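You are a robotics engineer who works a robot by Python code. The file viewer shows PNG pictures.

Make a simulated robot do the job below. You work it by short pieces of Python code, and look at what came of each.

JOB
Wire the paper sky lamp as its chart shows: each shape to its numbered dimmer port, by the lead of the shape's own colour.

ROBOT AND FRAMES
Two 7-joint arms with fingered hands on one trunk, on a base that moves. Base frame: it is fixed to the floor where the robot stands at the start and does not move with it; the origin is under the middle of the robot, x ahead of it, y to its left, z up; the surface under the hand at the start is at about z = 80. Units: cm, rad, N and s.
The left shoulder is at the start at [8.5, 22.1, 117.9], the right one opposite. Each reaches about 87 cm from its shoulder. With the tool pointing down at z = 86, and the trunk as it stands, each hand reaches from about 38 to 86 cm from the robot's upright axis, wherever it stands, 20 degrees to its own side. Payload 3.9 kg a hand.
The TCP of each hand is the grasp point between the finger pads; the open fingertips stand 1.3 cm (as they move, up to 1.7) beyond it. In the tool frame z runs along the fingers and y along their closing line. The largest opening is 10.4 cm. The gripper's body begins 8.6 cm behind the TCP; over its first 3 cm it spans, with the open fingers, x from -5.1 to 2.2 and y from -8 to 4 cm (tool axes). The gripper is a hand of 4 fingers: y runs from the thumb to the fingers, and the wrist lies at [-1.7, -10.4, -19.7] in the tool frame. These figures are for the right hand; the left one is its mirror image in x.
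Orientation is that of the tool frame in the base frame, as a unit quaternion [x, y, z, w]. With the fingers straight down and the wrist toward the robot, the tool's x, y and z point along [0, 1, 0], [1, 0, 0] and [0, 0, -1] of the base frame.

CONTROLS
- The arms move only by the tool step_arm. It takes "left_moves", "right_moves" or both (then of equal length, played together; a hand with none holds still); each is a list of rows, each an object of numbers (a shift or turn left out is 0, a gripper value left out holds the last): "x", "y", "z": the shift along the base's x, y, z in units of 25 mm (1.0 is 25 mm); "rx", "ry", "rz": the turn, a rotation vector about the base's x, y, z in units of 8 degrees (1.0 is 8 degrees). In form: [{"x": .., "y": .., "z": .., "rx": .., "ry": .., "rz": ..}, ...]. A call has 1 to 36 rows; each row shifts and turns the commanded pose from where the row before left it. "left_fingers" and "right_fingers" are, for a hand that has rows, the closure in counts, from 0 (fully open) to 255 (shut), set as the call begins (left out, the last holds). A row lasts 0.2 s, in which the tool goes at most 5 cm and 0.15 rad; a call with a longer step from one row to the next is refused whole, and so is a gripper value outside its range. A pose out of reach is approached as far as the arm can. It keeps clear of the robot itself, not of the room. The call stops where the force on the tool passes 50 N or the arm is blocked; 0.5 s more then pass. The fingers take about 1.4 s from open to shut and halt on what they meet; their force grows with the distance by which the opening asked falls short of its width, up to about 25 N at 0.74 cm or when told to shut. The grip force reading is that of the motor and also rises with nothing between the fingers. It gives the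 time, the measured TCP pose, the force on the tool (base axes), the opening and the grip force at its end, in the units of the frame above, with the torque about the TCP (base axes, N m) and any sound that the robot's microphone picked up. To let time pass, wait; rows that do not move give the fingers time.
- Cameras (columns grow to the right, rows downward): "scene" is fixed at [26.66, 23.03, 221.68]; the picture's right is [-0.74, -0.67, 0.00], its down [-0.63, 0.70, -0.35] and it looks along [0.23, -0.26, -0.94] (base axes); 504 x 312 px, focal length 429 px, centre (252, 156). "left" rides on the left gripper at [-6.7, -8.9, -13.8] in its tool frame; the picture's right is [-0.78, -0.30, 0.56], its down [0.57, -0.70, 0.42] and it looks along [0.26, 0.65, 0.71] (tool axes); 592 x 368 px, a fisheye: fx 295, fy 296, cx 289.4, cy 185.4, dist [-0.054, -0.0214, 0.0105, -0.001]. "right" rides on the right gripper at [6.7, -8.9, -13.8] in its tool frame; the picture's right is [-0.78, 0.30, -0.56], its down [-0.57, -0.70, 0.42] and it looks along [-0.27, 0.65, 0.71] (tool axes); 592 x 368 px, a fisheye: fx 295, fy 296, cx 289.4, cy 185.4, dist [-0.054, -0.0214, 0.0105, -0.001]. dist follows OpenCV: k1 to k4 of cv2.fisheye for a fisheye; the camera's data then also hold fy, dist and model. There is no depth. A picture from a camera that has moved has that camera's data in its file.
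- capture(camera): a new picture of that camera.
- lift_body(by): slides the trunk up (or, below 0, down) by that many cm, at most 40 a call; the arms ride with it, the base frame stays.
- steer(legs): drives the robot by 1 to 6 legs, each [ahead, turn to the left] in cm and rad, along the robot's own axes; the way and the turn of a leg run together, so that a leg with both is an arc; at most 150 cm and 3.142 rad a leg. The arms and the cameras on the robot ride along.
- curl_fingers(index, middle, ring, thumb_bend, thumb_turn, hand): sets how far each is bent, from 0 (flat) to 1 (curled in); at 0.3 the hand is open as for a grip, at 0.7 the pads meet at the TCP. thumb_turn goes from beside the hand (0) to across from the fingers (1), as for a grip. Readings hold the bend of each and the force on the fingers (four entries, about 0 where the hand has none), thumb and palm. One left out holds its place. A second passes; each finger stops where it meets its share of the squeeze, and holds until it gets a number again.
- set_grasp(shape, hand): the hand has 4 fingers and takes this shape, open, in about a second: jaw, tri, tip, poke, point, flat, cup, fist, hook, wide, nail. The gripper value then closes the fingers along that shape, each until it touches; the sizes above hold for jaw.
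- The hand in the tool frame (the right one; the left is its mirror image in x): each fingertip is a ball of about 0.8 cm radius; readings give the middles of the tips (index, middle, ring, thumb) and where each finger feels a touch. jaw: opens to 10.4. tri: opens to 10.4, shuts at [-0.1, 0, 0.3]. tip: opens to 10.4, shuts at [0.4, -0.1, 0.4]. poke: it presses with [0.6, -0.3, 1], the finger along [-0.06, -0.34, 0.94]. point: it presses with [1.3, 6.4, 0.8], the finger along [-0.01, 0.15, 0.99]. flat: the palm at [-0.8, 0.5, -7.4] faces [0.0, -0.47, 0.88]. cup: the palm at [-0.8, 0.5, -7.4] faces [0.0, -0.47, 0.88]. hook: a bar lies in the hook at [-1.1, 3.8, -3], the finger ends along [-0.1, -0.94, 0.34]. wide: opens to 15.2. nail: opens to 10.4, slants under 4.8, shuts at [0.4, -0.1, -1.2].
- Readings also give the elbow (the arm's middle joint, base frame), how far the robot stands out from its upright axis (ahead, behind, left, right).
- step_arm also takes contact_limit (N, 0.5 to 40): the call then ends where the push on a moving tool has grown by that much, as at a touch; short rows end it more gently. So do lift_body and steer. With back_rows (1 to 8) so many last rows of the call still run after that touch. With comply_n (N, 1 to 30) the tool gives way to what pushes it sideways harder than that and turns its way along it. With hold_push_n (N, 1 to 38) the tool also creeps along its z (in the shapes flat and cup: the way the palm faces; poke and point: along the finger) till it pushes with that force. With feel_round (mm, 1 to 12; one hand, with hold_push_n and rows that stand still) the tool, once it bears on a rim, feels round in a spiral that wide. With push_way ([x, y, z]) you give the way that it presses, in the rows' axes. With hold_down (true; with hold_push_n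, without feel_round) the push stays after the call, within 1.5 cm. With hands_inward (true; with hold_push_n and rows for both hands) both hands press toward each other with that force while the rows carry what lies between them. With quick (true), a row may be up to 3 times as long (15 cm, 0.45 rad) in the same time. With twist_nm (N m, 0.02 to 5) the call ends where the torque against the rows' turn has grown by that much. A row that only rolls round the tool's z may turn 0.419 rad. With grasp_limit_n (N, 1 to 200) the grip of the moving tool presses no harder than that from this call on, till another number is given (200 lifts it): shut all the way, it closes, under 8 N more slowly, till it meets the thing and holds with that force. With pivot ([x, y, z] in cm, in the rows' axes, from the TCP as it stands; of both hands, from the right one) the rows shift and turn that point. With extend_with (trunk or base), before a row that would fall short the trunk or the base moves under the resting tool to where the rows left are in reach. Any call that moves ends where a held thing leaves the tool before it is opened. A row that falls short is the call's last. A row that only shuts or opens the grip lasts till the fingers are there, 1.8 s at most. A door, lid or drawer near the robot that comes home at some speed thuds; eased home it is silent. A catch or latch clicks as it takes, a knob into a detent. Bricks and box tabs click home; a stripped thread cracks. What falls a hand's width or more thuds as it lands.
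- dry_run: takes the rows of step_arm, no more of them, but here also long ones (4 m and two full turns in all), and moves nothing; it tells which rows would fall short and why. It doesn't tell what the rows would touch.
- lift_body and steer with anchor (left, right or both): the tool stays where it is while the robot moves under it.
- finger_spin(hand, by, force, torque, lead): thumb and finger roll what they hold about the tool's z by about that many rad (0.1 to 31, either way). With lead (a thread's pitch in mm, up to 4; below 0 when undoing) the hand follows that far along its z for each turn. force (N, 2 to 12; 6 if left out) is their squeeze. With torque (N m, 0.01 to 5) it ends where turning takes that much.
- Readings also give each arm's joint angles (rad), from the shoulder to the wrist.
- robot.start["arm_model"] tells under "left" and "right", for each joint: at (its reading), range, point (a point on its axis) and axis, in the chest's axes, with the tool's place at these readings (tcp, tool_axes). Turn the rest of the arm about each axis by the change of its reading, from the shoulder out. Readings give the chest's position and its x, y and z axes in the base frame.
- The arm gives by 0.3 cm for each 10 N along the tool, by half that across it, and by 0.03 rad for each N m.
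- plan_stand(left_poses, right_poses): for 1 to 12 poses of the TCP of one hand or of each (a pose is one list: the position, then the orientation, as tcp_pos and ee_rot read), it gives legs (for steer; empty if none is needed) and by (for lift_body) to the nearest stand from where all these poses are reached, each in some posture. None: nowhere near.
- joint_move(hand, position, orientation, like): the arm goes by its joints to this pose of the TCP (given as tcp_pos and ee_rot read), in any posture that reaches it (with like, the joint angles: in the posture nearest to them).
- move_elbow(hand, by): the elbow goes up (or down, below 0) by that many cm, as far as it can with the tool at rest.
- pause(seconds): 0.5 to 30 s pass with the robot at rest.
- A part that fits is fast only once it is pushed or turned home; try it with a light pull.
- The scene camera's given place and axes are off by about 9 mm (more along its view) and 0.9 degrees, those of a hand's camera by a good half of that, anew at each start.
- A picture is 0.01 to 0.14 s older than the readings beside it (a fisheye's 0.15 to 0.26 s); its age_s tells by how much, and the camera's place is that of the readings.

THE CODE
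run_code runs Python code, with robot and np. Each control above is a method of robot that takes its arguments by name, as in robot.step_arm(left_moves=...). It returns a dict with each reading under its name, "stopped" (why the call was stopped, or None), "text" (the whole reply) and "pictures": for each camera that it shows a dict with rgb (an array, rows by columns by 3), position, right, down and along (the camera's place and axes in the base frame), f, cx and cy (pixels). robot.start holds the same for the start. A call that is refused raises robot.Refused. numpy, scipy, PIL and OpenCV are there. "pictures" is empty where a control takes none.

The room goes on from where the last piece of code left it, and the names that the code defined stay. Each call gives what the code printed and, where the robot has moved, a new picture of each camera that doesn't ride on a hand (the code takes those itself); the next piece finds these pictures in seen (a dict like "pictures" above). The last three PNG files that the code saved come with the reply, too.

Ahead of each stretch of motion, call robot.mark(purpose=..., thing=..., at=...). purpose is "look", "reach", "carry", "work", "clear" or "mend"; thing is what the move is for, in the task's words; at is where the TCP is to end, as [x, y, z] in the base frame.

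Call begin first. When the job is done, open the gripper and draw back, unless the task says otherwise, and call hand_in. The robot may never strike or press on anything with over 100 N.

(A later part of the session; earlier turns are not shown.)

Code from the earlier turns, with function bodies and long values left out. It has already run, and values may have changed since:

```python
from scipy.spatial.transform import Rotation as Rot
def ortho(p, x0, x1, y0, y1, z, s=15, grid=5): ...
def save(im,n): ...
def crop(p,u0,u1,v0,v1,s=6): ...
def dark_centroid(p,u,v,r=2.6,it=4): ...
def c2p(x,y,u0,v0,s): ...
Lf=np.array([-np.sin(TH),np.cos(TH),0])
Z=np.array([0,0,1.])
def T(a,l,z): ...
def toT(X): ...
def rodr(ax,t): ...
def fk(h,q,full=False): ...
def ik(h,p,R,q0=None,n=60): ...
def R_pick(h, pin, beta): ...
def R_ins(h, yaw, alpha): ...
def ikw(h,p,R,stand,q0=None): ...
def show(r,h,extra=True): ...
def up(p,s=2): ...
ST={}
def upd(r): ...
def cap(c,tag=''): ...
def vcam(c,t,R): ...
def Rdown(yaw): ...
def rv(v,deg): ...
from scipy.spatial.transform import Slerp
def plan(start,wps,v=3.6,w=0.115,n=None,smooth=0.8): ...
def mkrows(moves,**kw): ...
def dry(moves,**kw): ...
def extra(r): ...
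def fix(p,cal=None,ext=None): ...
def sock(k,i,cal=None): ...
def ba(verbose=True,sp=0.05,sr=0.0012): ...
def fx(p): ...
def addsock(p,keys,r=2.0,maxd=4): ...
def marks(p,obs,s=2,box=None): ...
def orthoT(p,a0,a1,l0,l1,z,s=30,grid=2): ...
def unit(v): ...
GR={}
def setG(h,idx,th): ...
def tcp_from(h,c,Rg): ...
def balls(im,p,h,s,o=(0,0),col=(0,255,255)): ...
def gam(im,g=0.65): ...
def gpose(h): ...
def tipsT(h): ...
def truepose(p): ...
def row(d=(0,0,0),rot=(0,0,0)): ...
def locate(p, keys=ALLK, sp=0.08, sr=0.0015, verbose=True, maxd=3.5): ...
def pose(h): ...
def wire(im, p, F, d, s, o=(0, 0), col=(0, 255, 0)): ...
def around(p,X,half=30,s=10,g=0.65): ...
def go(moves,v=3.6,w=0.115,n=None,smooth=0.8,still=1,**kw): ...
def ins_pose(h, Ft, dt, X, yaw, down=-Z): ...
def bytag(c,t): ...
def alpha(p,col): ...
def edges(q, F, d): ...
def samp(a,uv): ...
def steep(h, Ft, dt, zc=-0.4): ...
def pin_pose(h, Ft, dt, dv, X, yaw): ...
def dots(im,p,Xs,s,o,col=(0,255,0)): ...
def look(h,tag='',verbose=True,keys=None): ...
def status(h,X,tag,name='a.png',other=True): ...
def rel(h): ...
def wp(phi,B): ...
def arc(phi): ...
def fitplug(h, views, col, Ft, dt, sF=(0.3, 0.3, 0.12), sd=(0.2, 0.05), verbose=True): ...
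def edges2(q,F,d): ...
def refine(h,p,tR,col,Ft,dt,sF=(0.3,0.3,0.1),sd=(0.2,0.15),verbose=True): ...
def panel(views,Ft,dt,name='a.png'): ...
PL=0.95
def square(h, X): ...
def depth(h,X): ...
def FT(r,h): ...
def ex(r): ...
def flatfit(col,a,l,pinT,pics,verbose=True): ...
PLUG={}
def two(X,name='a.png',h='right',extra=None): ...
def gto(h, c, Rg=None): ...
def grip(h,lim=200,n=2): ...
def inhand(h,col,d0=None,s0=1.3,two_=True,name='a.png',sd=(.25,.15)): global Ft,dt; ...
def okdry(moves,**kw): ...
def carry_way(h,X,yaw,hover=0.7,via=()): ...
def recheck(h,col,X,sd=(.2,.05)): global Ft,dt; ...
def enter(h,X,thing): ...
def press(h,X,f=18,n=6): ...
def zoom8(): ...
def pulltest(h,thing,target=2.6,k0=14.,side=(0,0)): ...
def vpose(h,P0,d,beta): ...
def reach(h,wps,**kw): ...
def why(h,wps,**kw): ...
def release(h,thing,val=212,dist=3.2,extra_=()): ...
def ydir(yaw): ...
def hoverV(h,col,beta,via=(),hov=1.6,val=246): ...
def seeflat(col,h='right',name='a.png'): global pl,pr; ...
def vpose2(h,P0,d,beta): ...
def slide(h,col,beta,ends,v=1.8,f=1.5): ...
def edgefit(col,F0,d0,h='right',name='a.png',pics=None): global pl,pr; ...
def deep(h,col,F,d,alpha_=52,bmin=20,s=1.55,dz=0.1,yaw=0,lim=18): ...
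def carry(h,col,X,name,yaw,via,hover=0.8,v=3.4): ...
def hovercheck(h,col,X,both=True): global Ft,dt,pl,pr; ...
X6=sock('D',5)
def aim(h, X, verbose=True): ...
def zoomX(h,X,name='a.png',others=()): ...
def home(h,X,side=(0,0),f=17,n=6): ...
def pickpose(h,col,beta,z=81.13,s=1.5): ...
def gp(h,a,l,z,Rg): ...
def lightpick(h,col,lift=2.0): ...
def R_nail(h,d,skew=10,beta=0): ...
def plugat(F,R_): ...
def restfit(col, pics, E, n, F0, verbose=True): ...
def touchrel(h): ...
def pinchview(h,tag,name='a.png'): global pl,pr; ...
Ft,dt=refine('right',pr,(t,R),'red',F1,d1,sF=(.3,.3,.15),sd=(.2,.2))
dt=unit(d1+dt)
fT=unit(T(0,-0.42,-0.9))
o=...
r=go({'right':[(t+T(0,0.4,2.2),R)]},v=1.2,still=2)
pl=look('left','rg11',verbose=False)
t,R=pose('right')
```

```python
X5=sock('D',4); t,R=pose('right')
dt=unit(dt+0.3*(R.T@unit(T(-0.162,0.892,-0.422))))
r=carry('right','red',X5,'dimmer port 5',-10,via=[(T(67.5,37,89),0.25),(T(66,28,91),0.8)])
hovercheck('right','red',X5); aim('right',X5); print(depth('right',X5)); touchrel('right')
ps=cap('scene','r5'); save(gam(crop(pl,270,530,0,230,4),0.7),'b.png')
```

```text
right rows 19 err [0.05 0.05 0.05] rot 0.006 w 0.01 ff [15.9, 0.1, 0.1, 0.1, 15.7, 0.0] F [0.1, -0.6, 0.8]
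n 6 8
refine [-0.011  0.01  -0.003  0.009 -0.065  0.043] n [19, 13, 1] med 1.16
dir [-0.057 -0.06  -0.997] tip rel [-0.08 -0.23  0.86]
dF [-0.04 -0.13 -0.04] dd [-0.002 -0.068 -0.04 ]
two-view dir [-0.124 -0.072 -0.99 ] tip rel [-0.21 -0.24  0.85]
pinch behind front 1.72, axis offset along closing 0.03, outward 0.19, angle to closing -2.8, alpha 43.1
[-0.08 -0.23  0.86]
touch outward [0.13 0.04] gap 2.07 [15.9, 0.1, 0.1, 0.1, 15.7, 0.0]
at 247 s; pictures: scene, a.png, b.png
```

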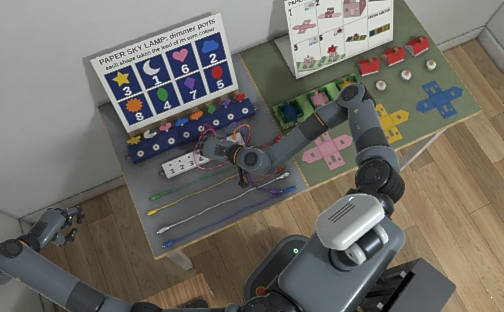

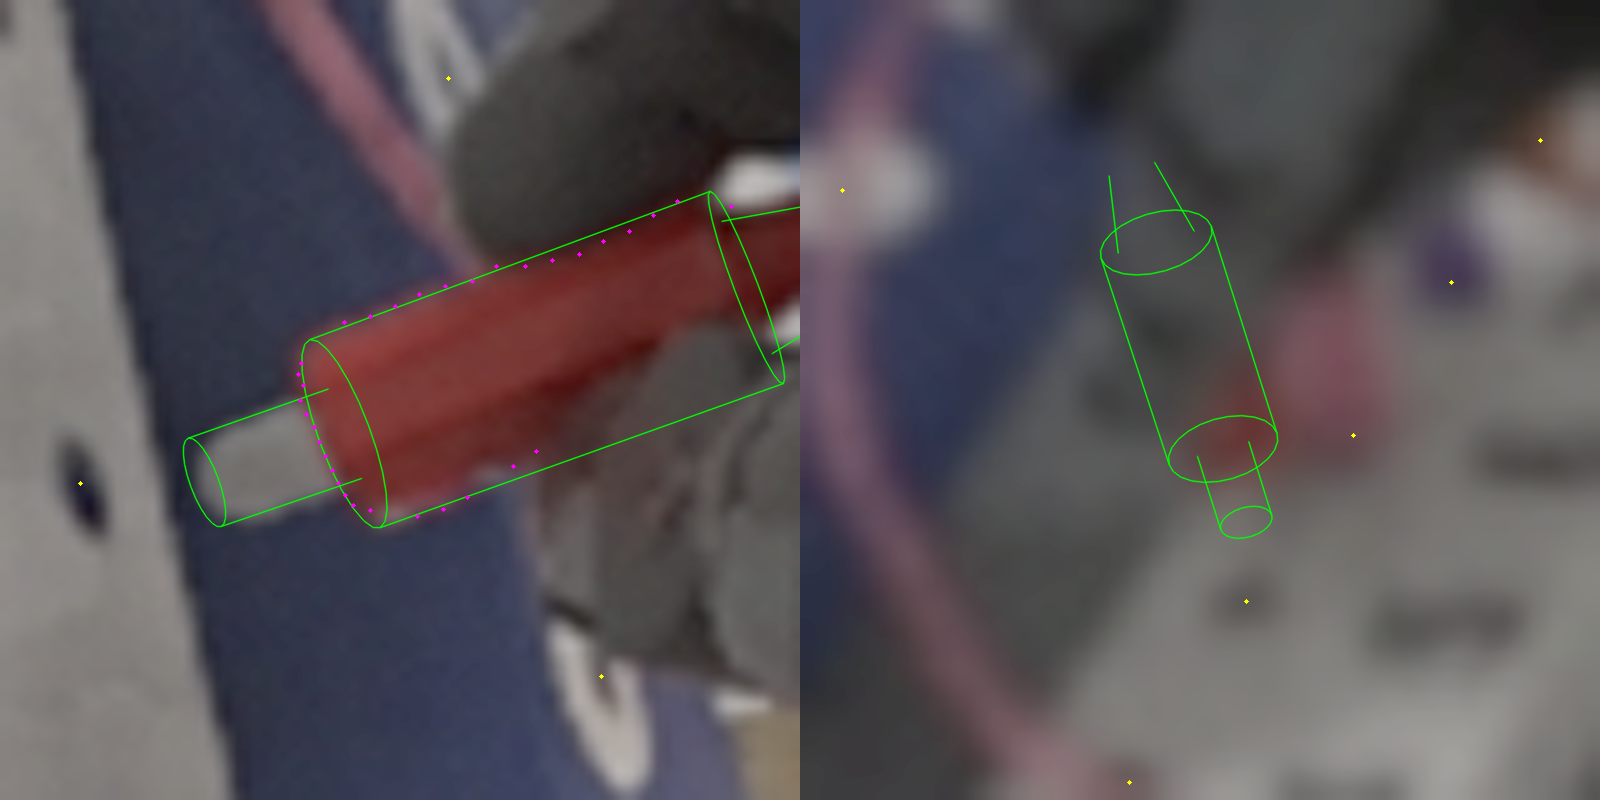

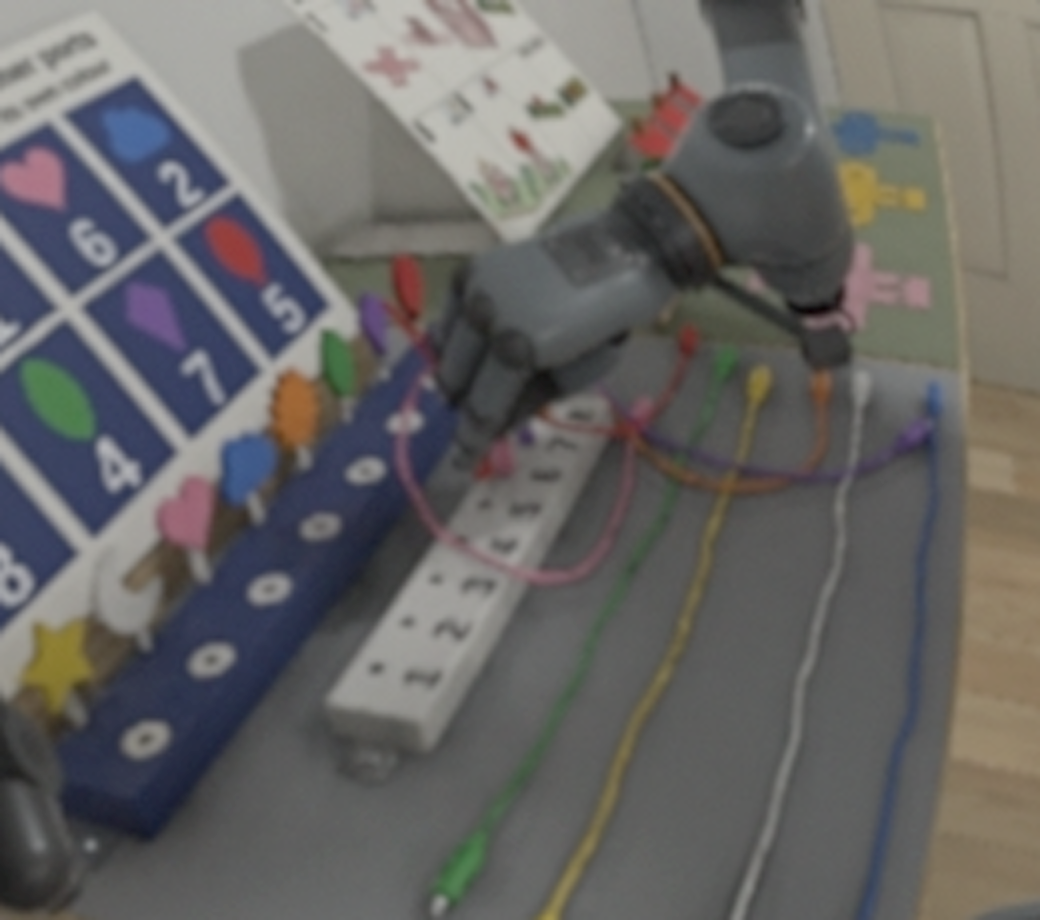

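```python
def settip(h,X,tiprel,dirT):
    global Ft,dt
    t,R=pose(h); dt=R.T@unit(T(*dirT)); Ft=R.T@(X+T(*tiprel)-t)-PL*dt
settip('right',X5,(-0.15,-0.235,0.86),(-0.08,-0.062,-1))
r=enter('right',X5,'red lead plug into dimmer port 5')
pr=look('right','r5b',verbose=False); zoomX('right',X5,others=[X6]); print(depth('right',X5),len(pr['ob']))
```

```text
enter [-0.04  0.16 -0.26] ('F', [0.3, 1.1, 2.6], 'mean', None) []
[-0.04  0.14 -0.3 ] 0
at 249 s; pictures: scene, a.png
```

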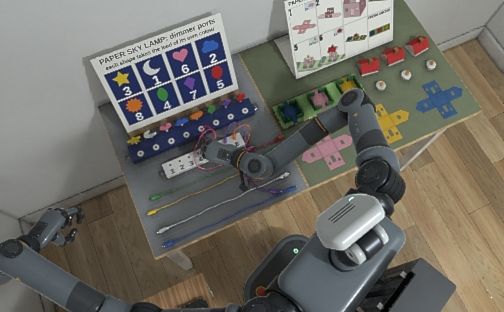

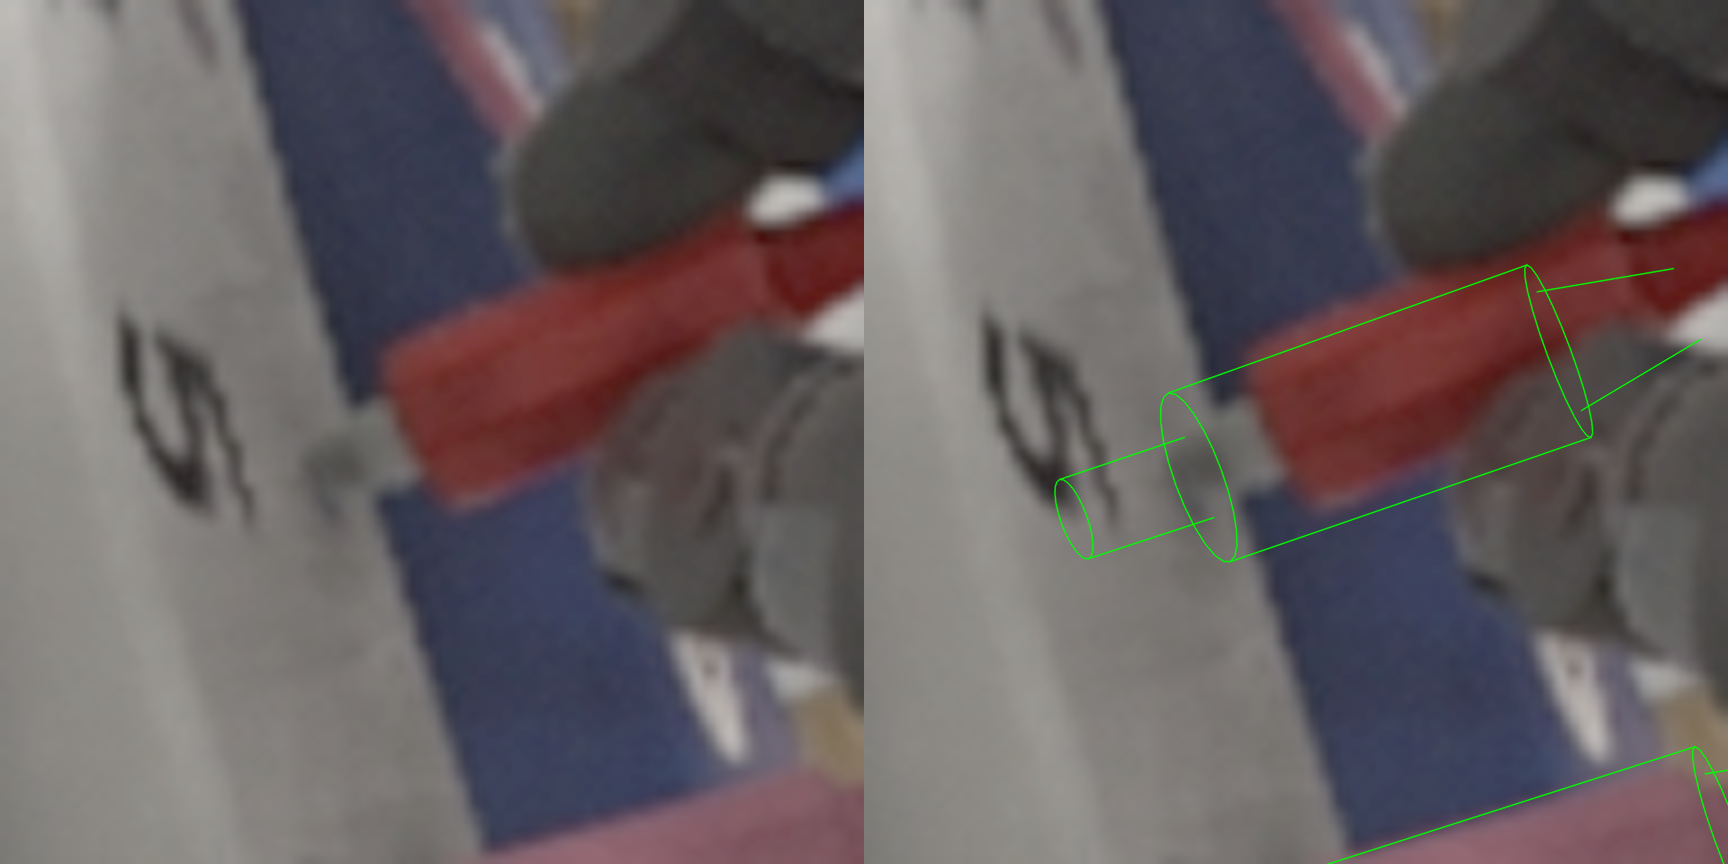

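```python
r=home('right',X5,(0.0,-0.13),f=16,n=7)
pr=look('right','r5c',verbose=False); zoomX('right',X5,others=[X6])
```

```text
home [-0.05  0.17 -0.92] ('F', [0.1, 1.5, 14.1], 'mean', [-0.3, 1.4, 12.7]) [17.1, 0.1, 0.0, 0.0, 17.3, 0.0] []
at 250 s; pictures: scene, a.png
```

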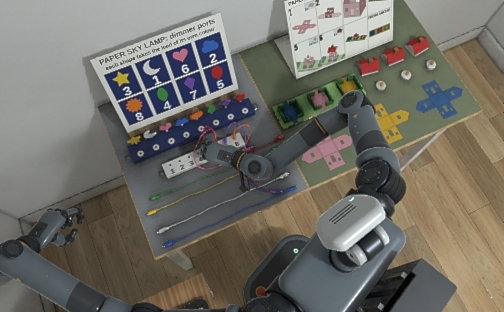

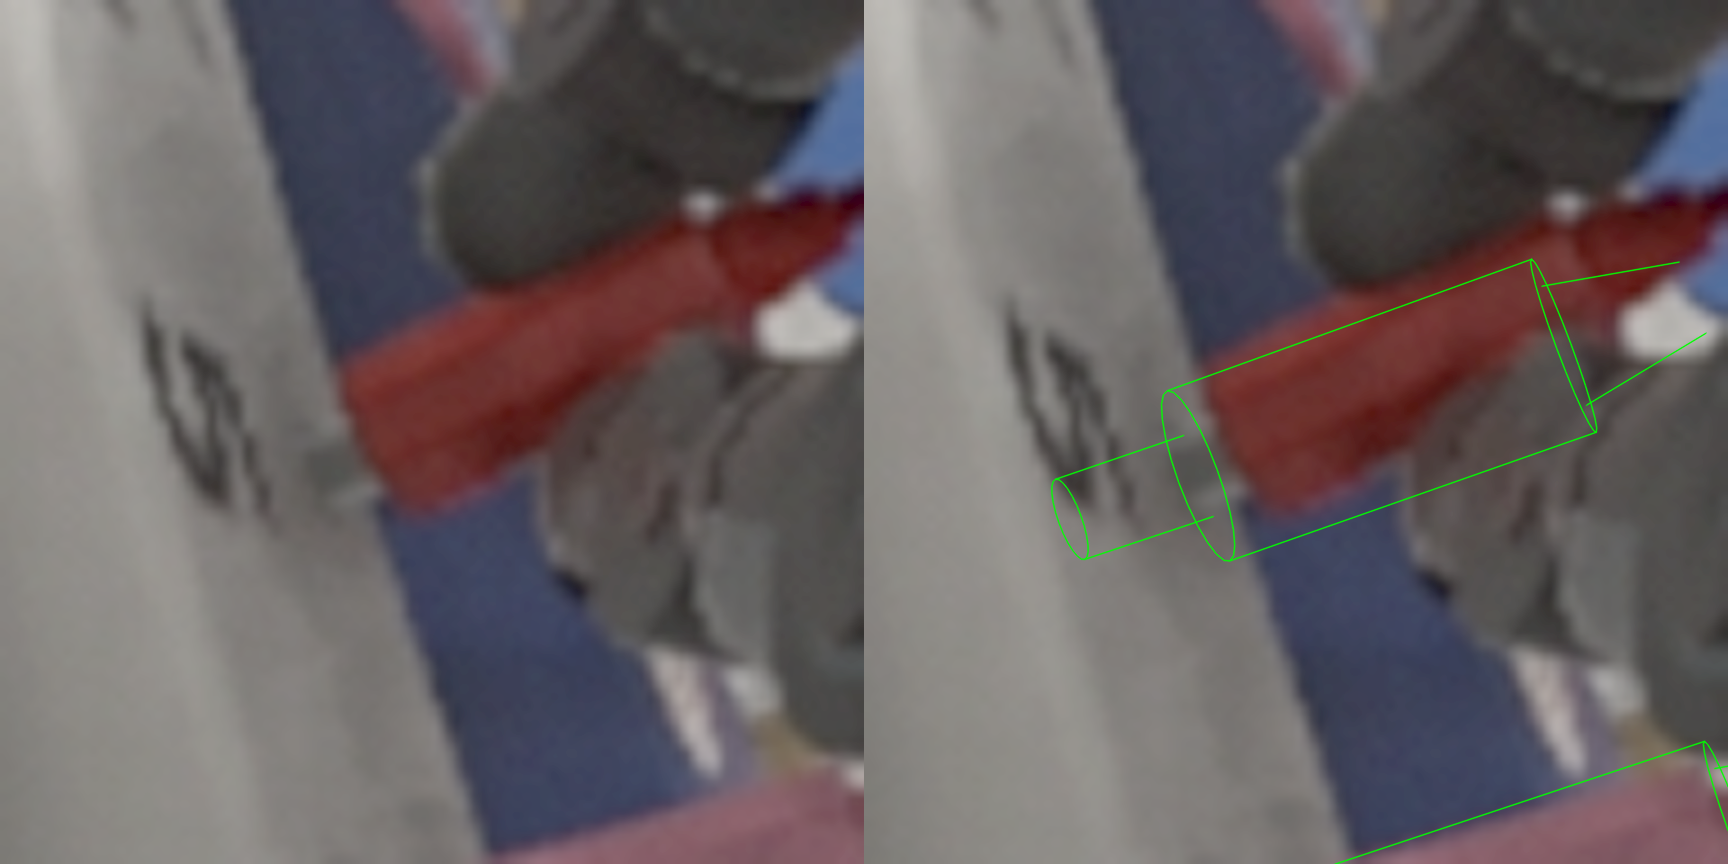

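```python
r=home('right',X5,(0.0,-0.24),f=17,n=6)
pr=look('right','r5d',verbose=False); zoomX('right',X5,others=[X6])
```

```text
home [-0.31  0.05 -1.12] ('F', [0.0, 3.3, 16.5], 'mean', [-0.1, 2.3, 16.0]) [18.1, 0.0, 0.0, 0.1, 17.3, 0.0] []
at 252 s; pictures: scene, a.png
```

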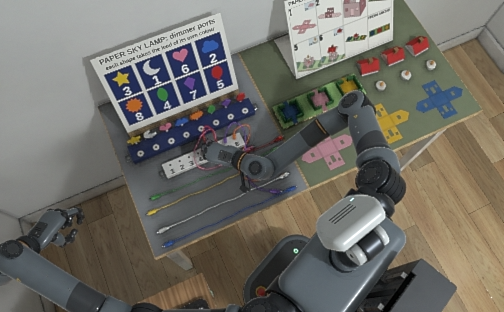

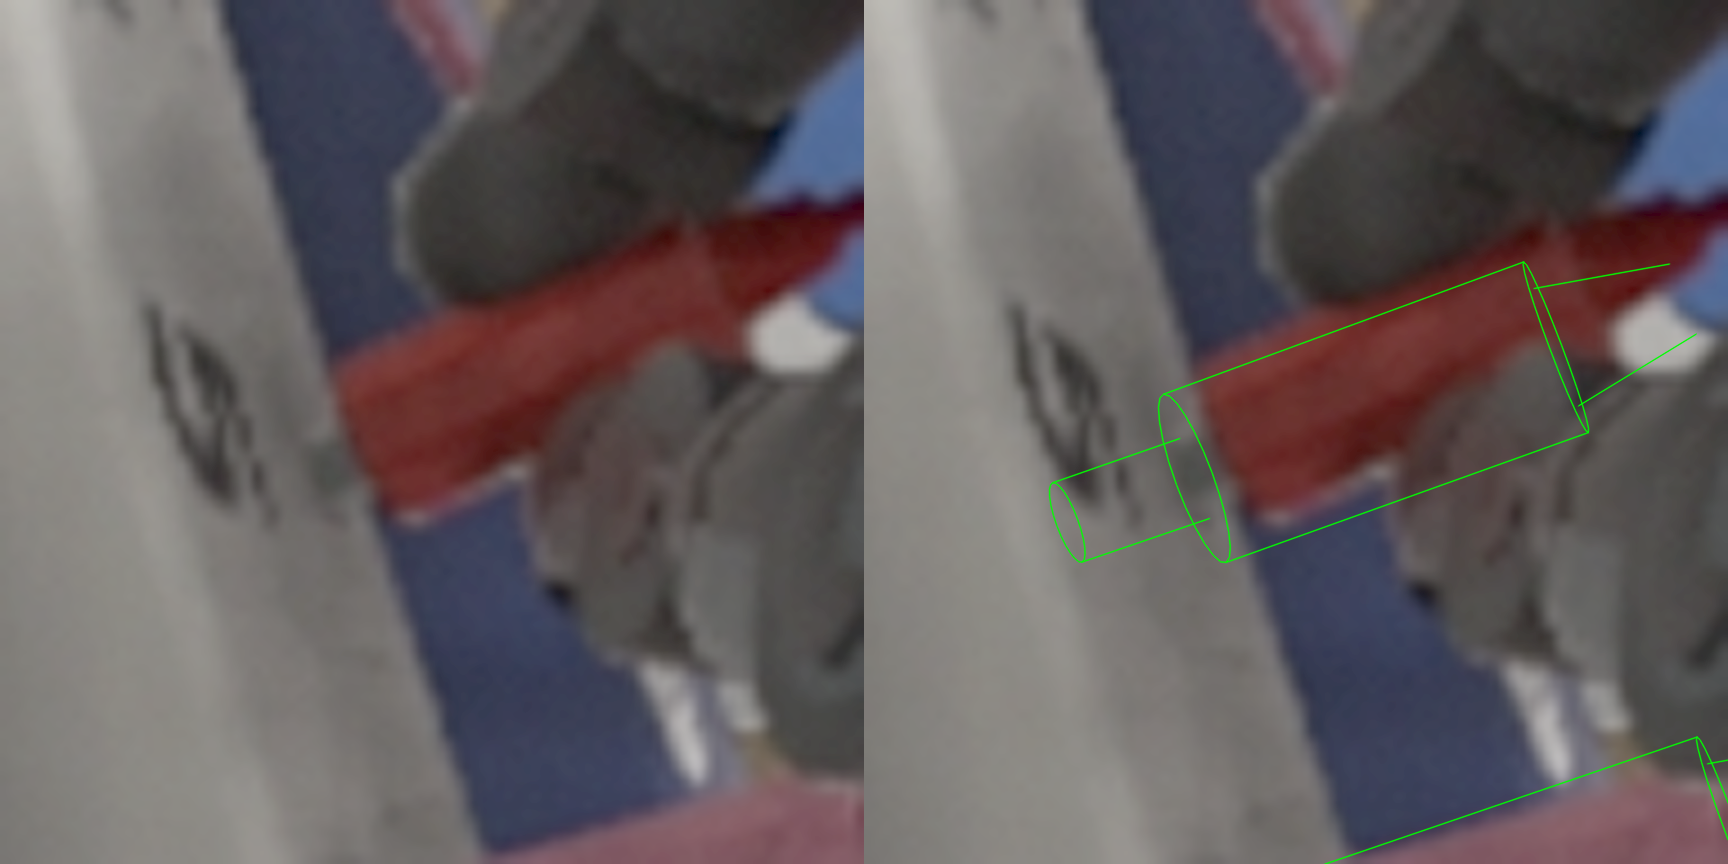

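```python
pl=look('left','r5d',verbose=False); a,o,s=around(pl,X5+Z,22,18); b0=wire(a.copy(),pl,X5+0.4*Z,-Z,s,o)
def rollhome(h,X,deg,side=(0,0),f=15,n=7,hp=1.3,m=3):
    t,R=pose(h); s=np.array(side,float)/m; rv_=T(*deg,0)/m
    r=upd(robot.step_arm(**{h+'_moves':[row(T(*s,0),rv_)]*m+[row()]*(n-m)},hold_push_n=f,push_way=[0,0,-1],pivot=(X+hp*Z-t).round(2).tolist()))
    print('roll',depth(h,X),FT(r,h),r[h+'_finger forces'],ex(r)); return r
r=rollhome('right',X5,(7,0),side=(0.05,0),f=15)
pr=look('right','r5e',verbose=False); zoomX('right',X5,others=[X6])
pl=look('left','r5e',verbose=False); a,o,s=around(pl,X5+Z,22,18); save(np.concatenate([b0,wire(a.copy(),pl,X5,-Z,s,o)],1),'b.png')
```

```text
roll [-0.02  0.09 -1.63] ('F', [0.2, 1.2, 15.2], 'mean', [-0.5, 1.7, 12.9]) [18.3, 0.1, 0.1, 0.1, 17.4, 0.0] ['heard: snap']
at 253 s; pictures: scene, a.png, b.png
```

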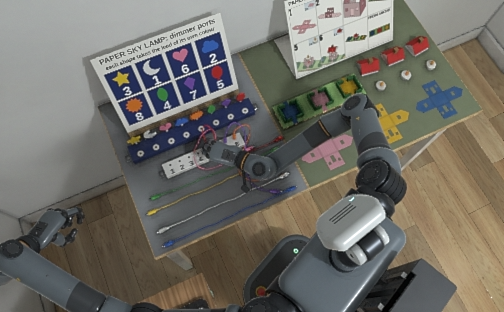

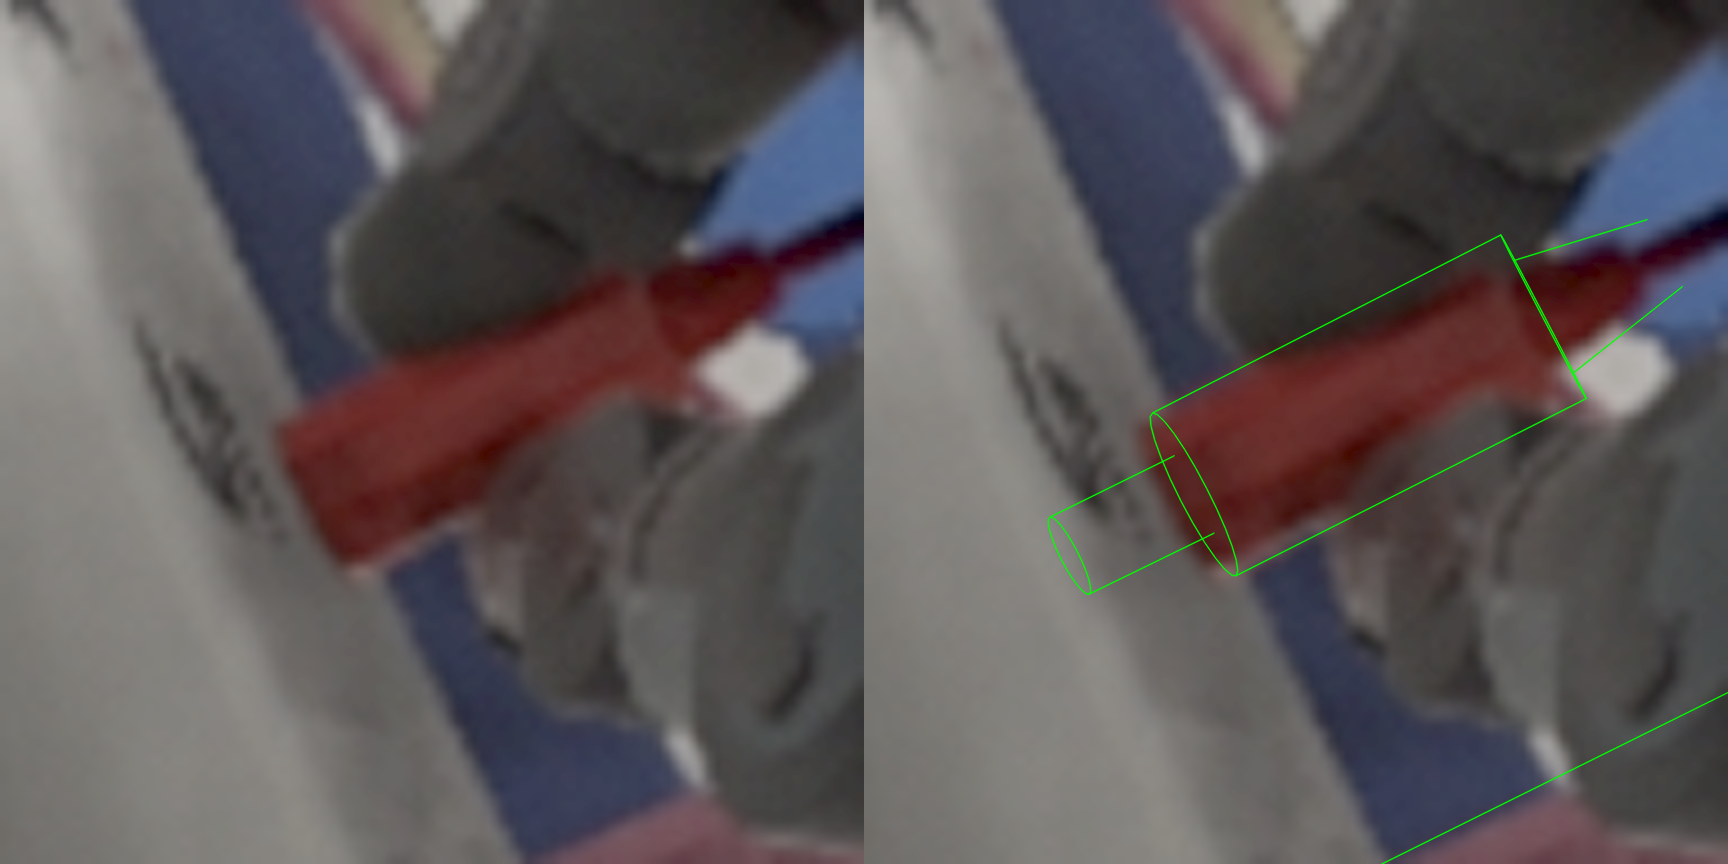

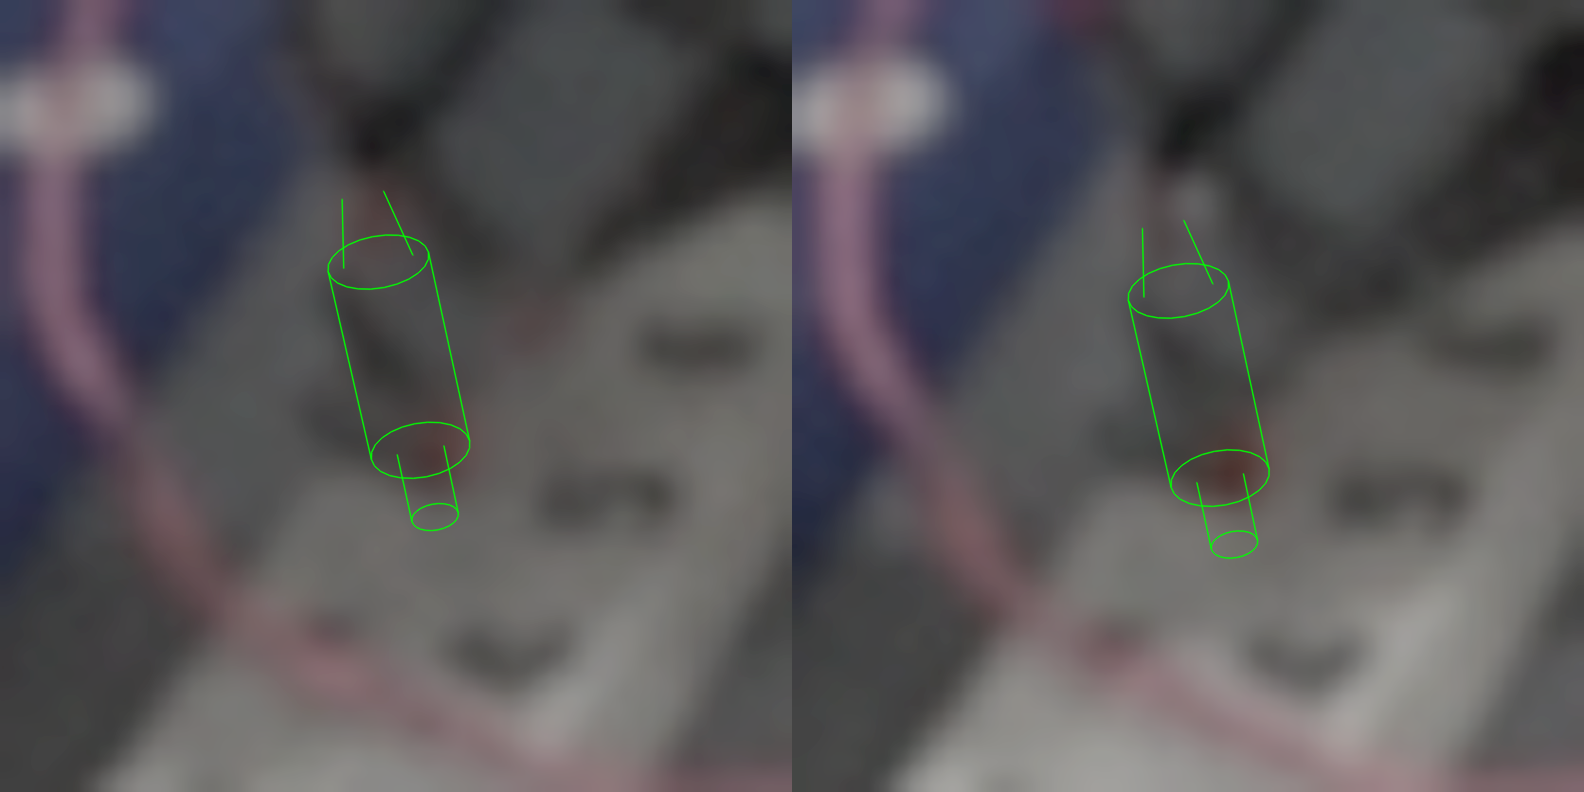

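```python
def pulltest(h,thing,target=2.6,k0=13.,side=(0,0),roll=(0,0)):
    t,R=pose(h); robot.mark(purpose='work',thing=thing+' (light pull)',at=(t+T(0,0,0.4)).round(1).tolist())
    tot=0; F=ST[h+'_wrist_force'][2]; sd=np.array(side,float); ro=np.array(roll,float)
    for it in range(4):
        d=max(F,1)/k0 if it==0 else np.clip((F+target)/22.,0.06,0.3)
        n=3 if d>0.4 else (2 if d>0.15 else 1)
        r=upd(robot.step_arm(**{h+'_moves':[row(T(*(sd/n),d/n),T(*(ro/n),0))]*n+[row()]*3})); tot+=d; ro=ro*0
        m=toT(np.array(r[h+'_mean force'])); F=m[2]; sd=np.clip(m[:2]/30,-0.08,0.08)*(abs(m[:2])>0.9)
        print('up %.2f'%tot,m.round(1),'z',r[h+'_tcp_pos'][2],ex(r))
        if F<-target+0.6 or tot>1.9: break
    return F
pulltest('right','red lead plug in dimmer port 5',side=(0,0.12),roll=(-5,0))
pr=look('right','r5f',verbose=False); zoomX('right',X5,others=[X6])
ps=cap('scene','r5f'); save(gam(crop(ps,130,330,80,260,6),0.75),'b.png')
```

```text
up 1.17 [ 0.8  2.5 -0.4] z 84.06 []
up 1.27 [ 0.   1.9 -3.6] z 84.02 []
at 256 s; pictures: scene, a.png, b.png
```

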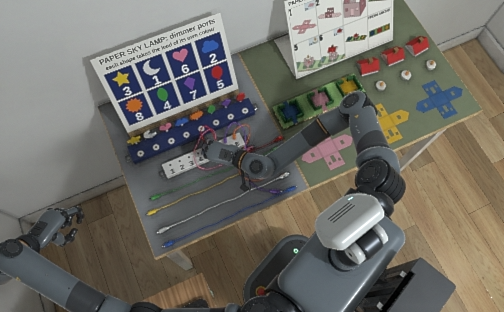

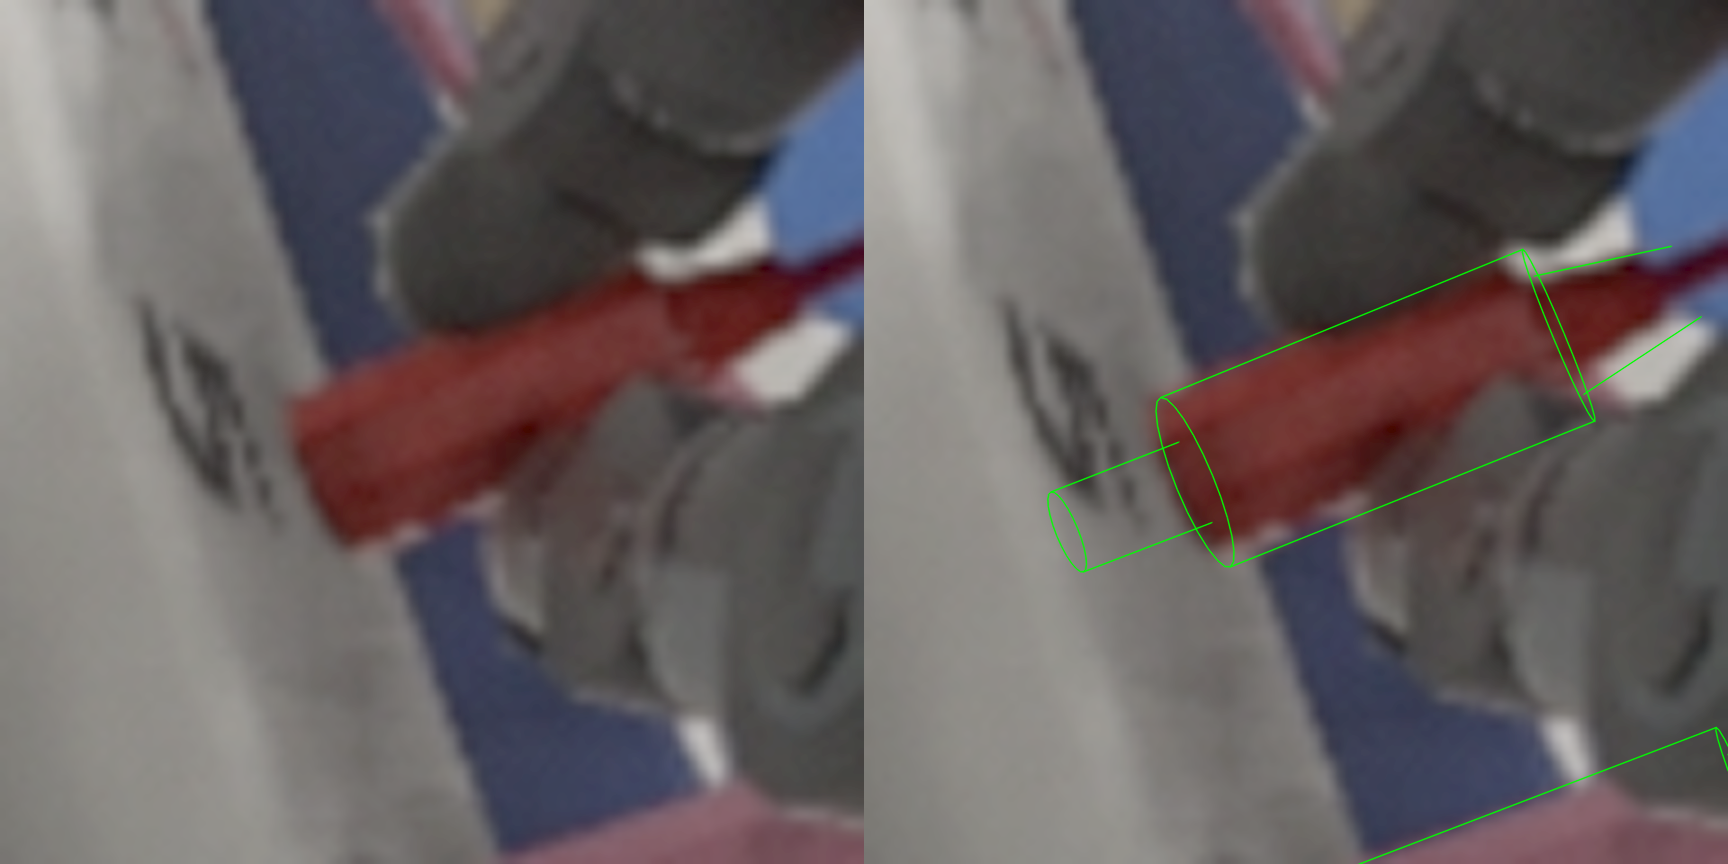

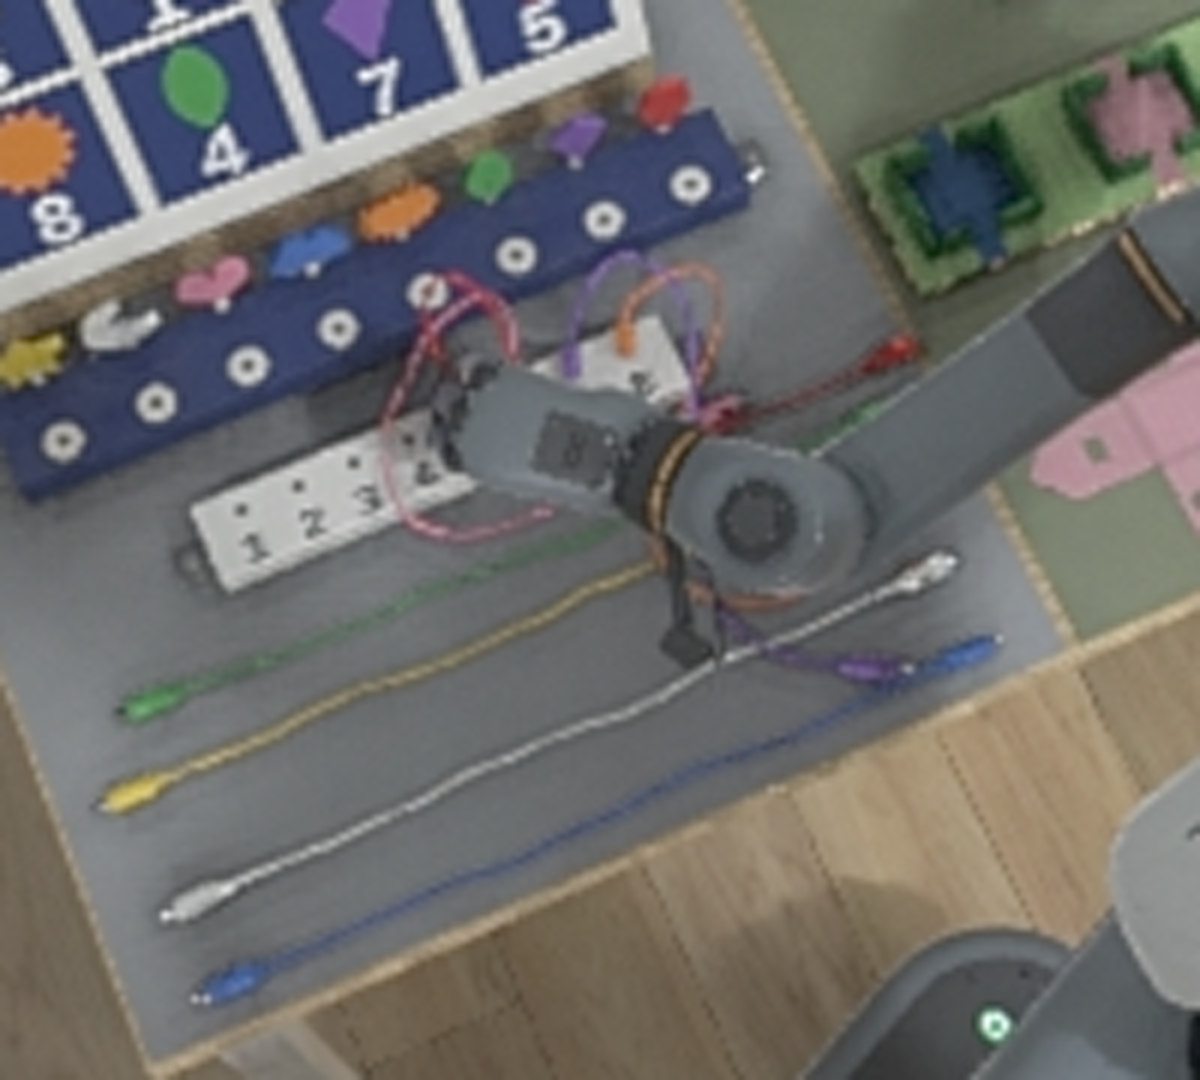

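```python
t,R=pose('right'); c,d=PLUG['green']; P0=c-2.05*d; P0[2]=81.3; V=vpose('right',P0,d,28); S_=Slerp([0,1],Rot.from_matrix([R,V[1]]))
ext_=[(t+T(-5.5,1,7),S_(0.1).as_matrix()),(V[0]+T(0,-3,16.5),S_(0.95).as_matrix())]
b=t-R@GR['right'][1][:,2]*3.2+T(0,0,0.8)
print(why('right',[(b,R)]+ext_))
if reach('right',[(b,R)]+ext_):
    r=release('right','red lead plug',val=214,extra_=ext_)
    robot.mark(purpose='reach',thing='green lead plug',at=V[0].round(1).tolist())
    r=upd(robot.lift_body(by=-12)); print(r['stopped'],ex(r),r['chest position'])
    t,R=pose('right')
    r=go({'right':[(V[0]+1.6*Z,V[1])]},v=1.5,still=2,right_fingers=246)
    seeflat('green'); print(tipsT('right').round(2),ST['right_fingertips'])
    im=gam(crop(pl,270,530,0,230,4),0.7); save(im,'b.png')
```

```text
(17, 'every row is in reach')
release w 1.68 ('F', [0.6, 0.2, 0.9], 'mean', None) []
None [] [14.97, -0.0, 104.91]
right rows 7 err [ 0.03  0.17 -0.14] rot 0.007 w 0.21 ff [0.0, 0.0, 0.0, 0.1, 0.0, 0.1] F [-0.2, 1.3, -1.2]
green centre [63.39 44.13 80.68] dir [0.036 0.999 0.   ] cost -20.8
[[64.2  41.87 82.88]
 [62.16 38.61 86.58]
 [60.79 36.9  86.34]
 [62.33 41.97 82.74]] [[0.73, 0.78, 0.35], [-1.0, -0.19, -4.61], [-3.02, -0.69, -5.31], [-0.04, -0.93, 0.35]]
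at 264 s; pictures: scene, a.png, b.png
```

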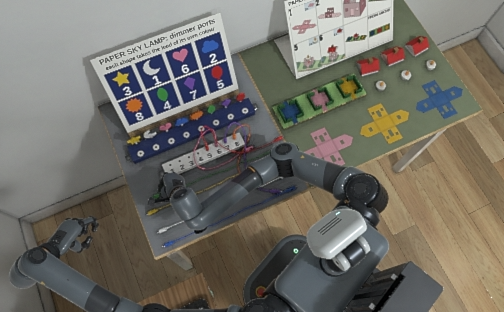

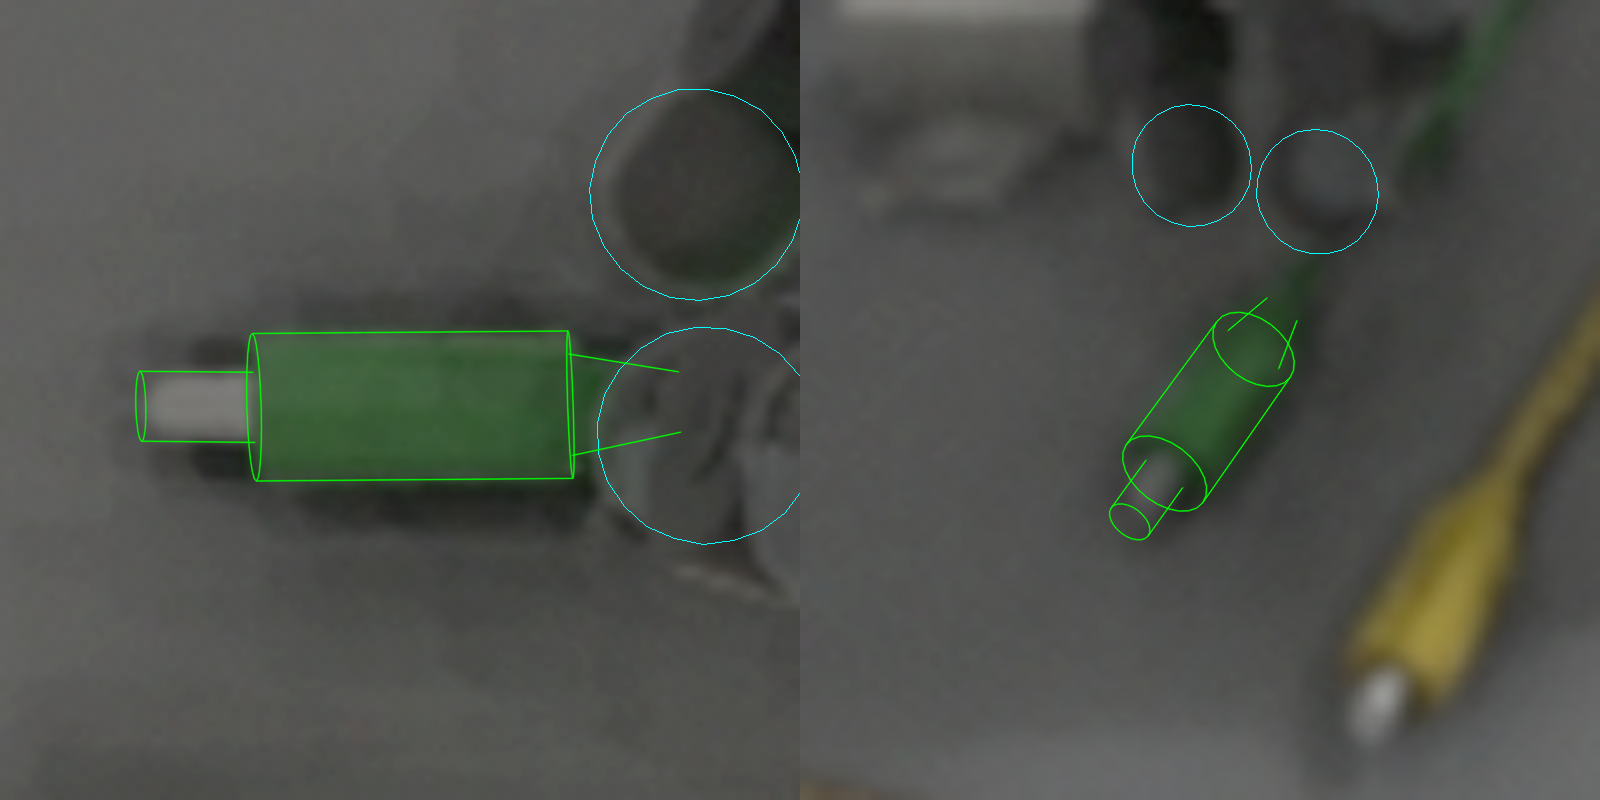

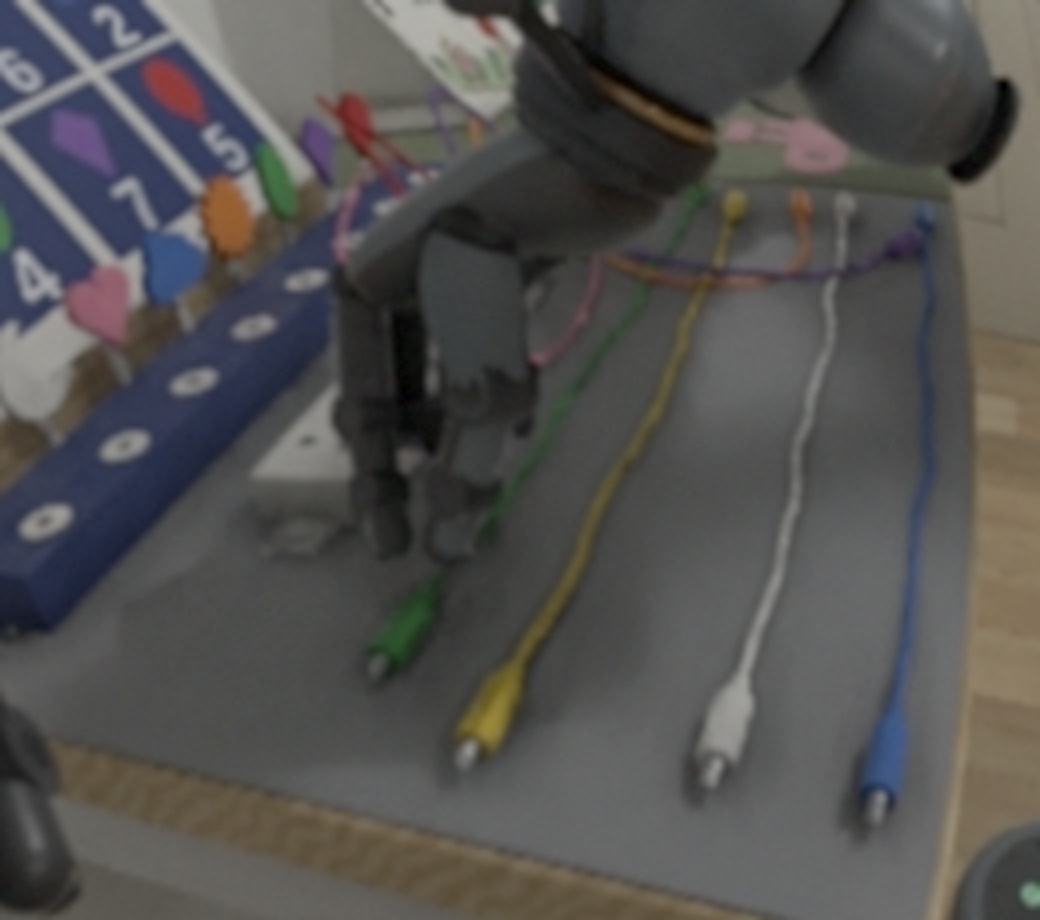

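```python
def openedge(h,col,a,E,n,val=203):
    t,R=pose(h)
    robot.mark(purpose='reach',thing=col+' lead plug',at=(t+1.5*n-0.7*Z).round(1).tolist())
    r=upd(robot.step_arm(**{h+'_moves':[row(0.1*n+0.1*Z)]*2+[row()]*2,h+'_fingers':val}))
    d0=unit(n*np.cos(0.12)-Z*np.sin(0.12)); F0=E+0.55*Z+2.75*d0
    F,d=edgefit(col,F0,d0,h)
    F2,d2=restfit(col,[pr,pl],E,n,F,verbose=False); print(tipsT(h)[[0,3]].round(2))
    return F,d,F2,d2
r=slide('right','green',28,[(T(63.4,51.1,81.22),ydir(-2),31)])
Fe,de,F2,d2=openedge('right','green',63.4,T(63.4,51.25,80.1),Lf)
```

```text
right rows 5 err [ 0.11 -0.05 -0.07] rot 0.003 w 0.27 ff [0.0, 0.1, 0.0, 0.1, 0.0, 0.0] F [0.0, 0.3, 0.6]
right rows 8 err [-0.09  0.05 -0.13] rot 0.003 w 0.34 ff [1.2, 0.0, 0.0, 0.0, 1.6, 0.0] F [0.0, 0.0, 3.2]
[[63.89 51.29 81.21]
 [62.52 51.04 81.13]]
fit [ 0.303  0.176  0.168  0.022 -0.179] Ft [79.46 25.   80.27] dt [0.315 0.948 0.037] cost -18.6
front [63.19 54.29 80.26] dir [-0.085  0.996  0.039] droop -2.2
front [62.89 54.23 80.54] dir [-0.114  0.993  0.023] droop -1.3
[[65.08 51.03 81.08]
 [61.29 51.73 81.36]]
at 268 s; pictures: scene, a.png
```

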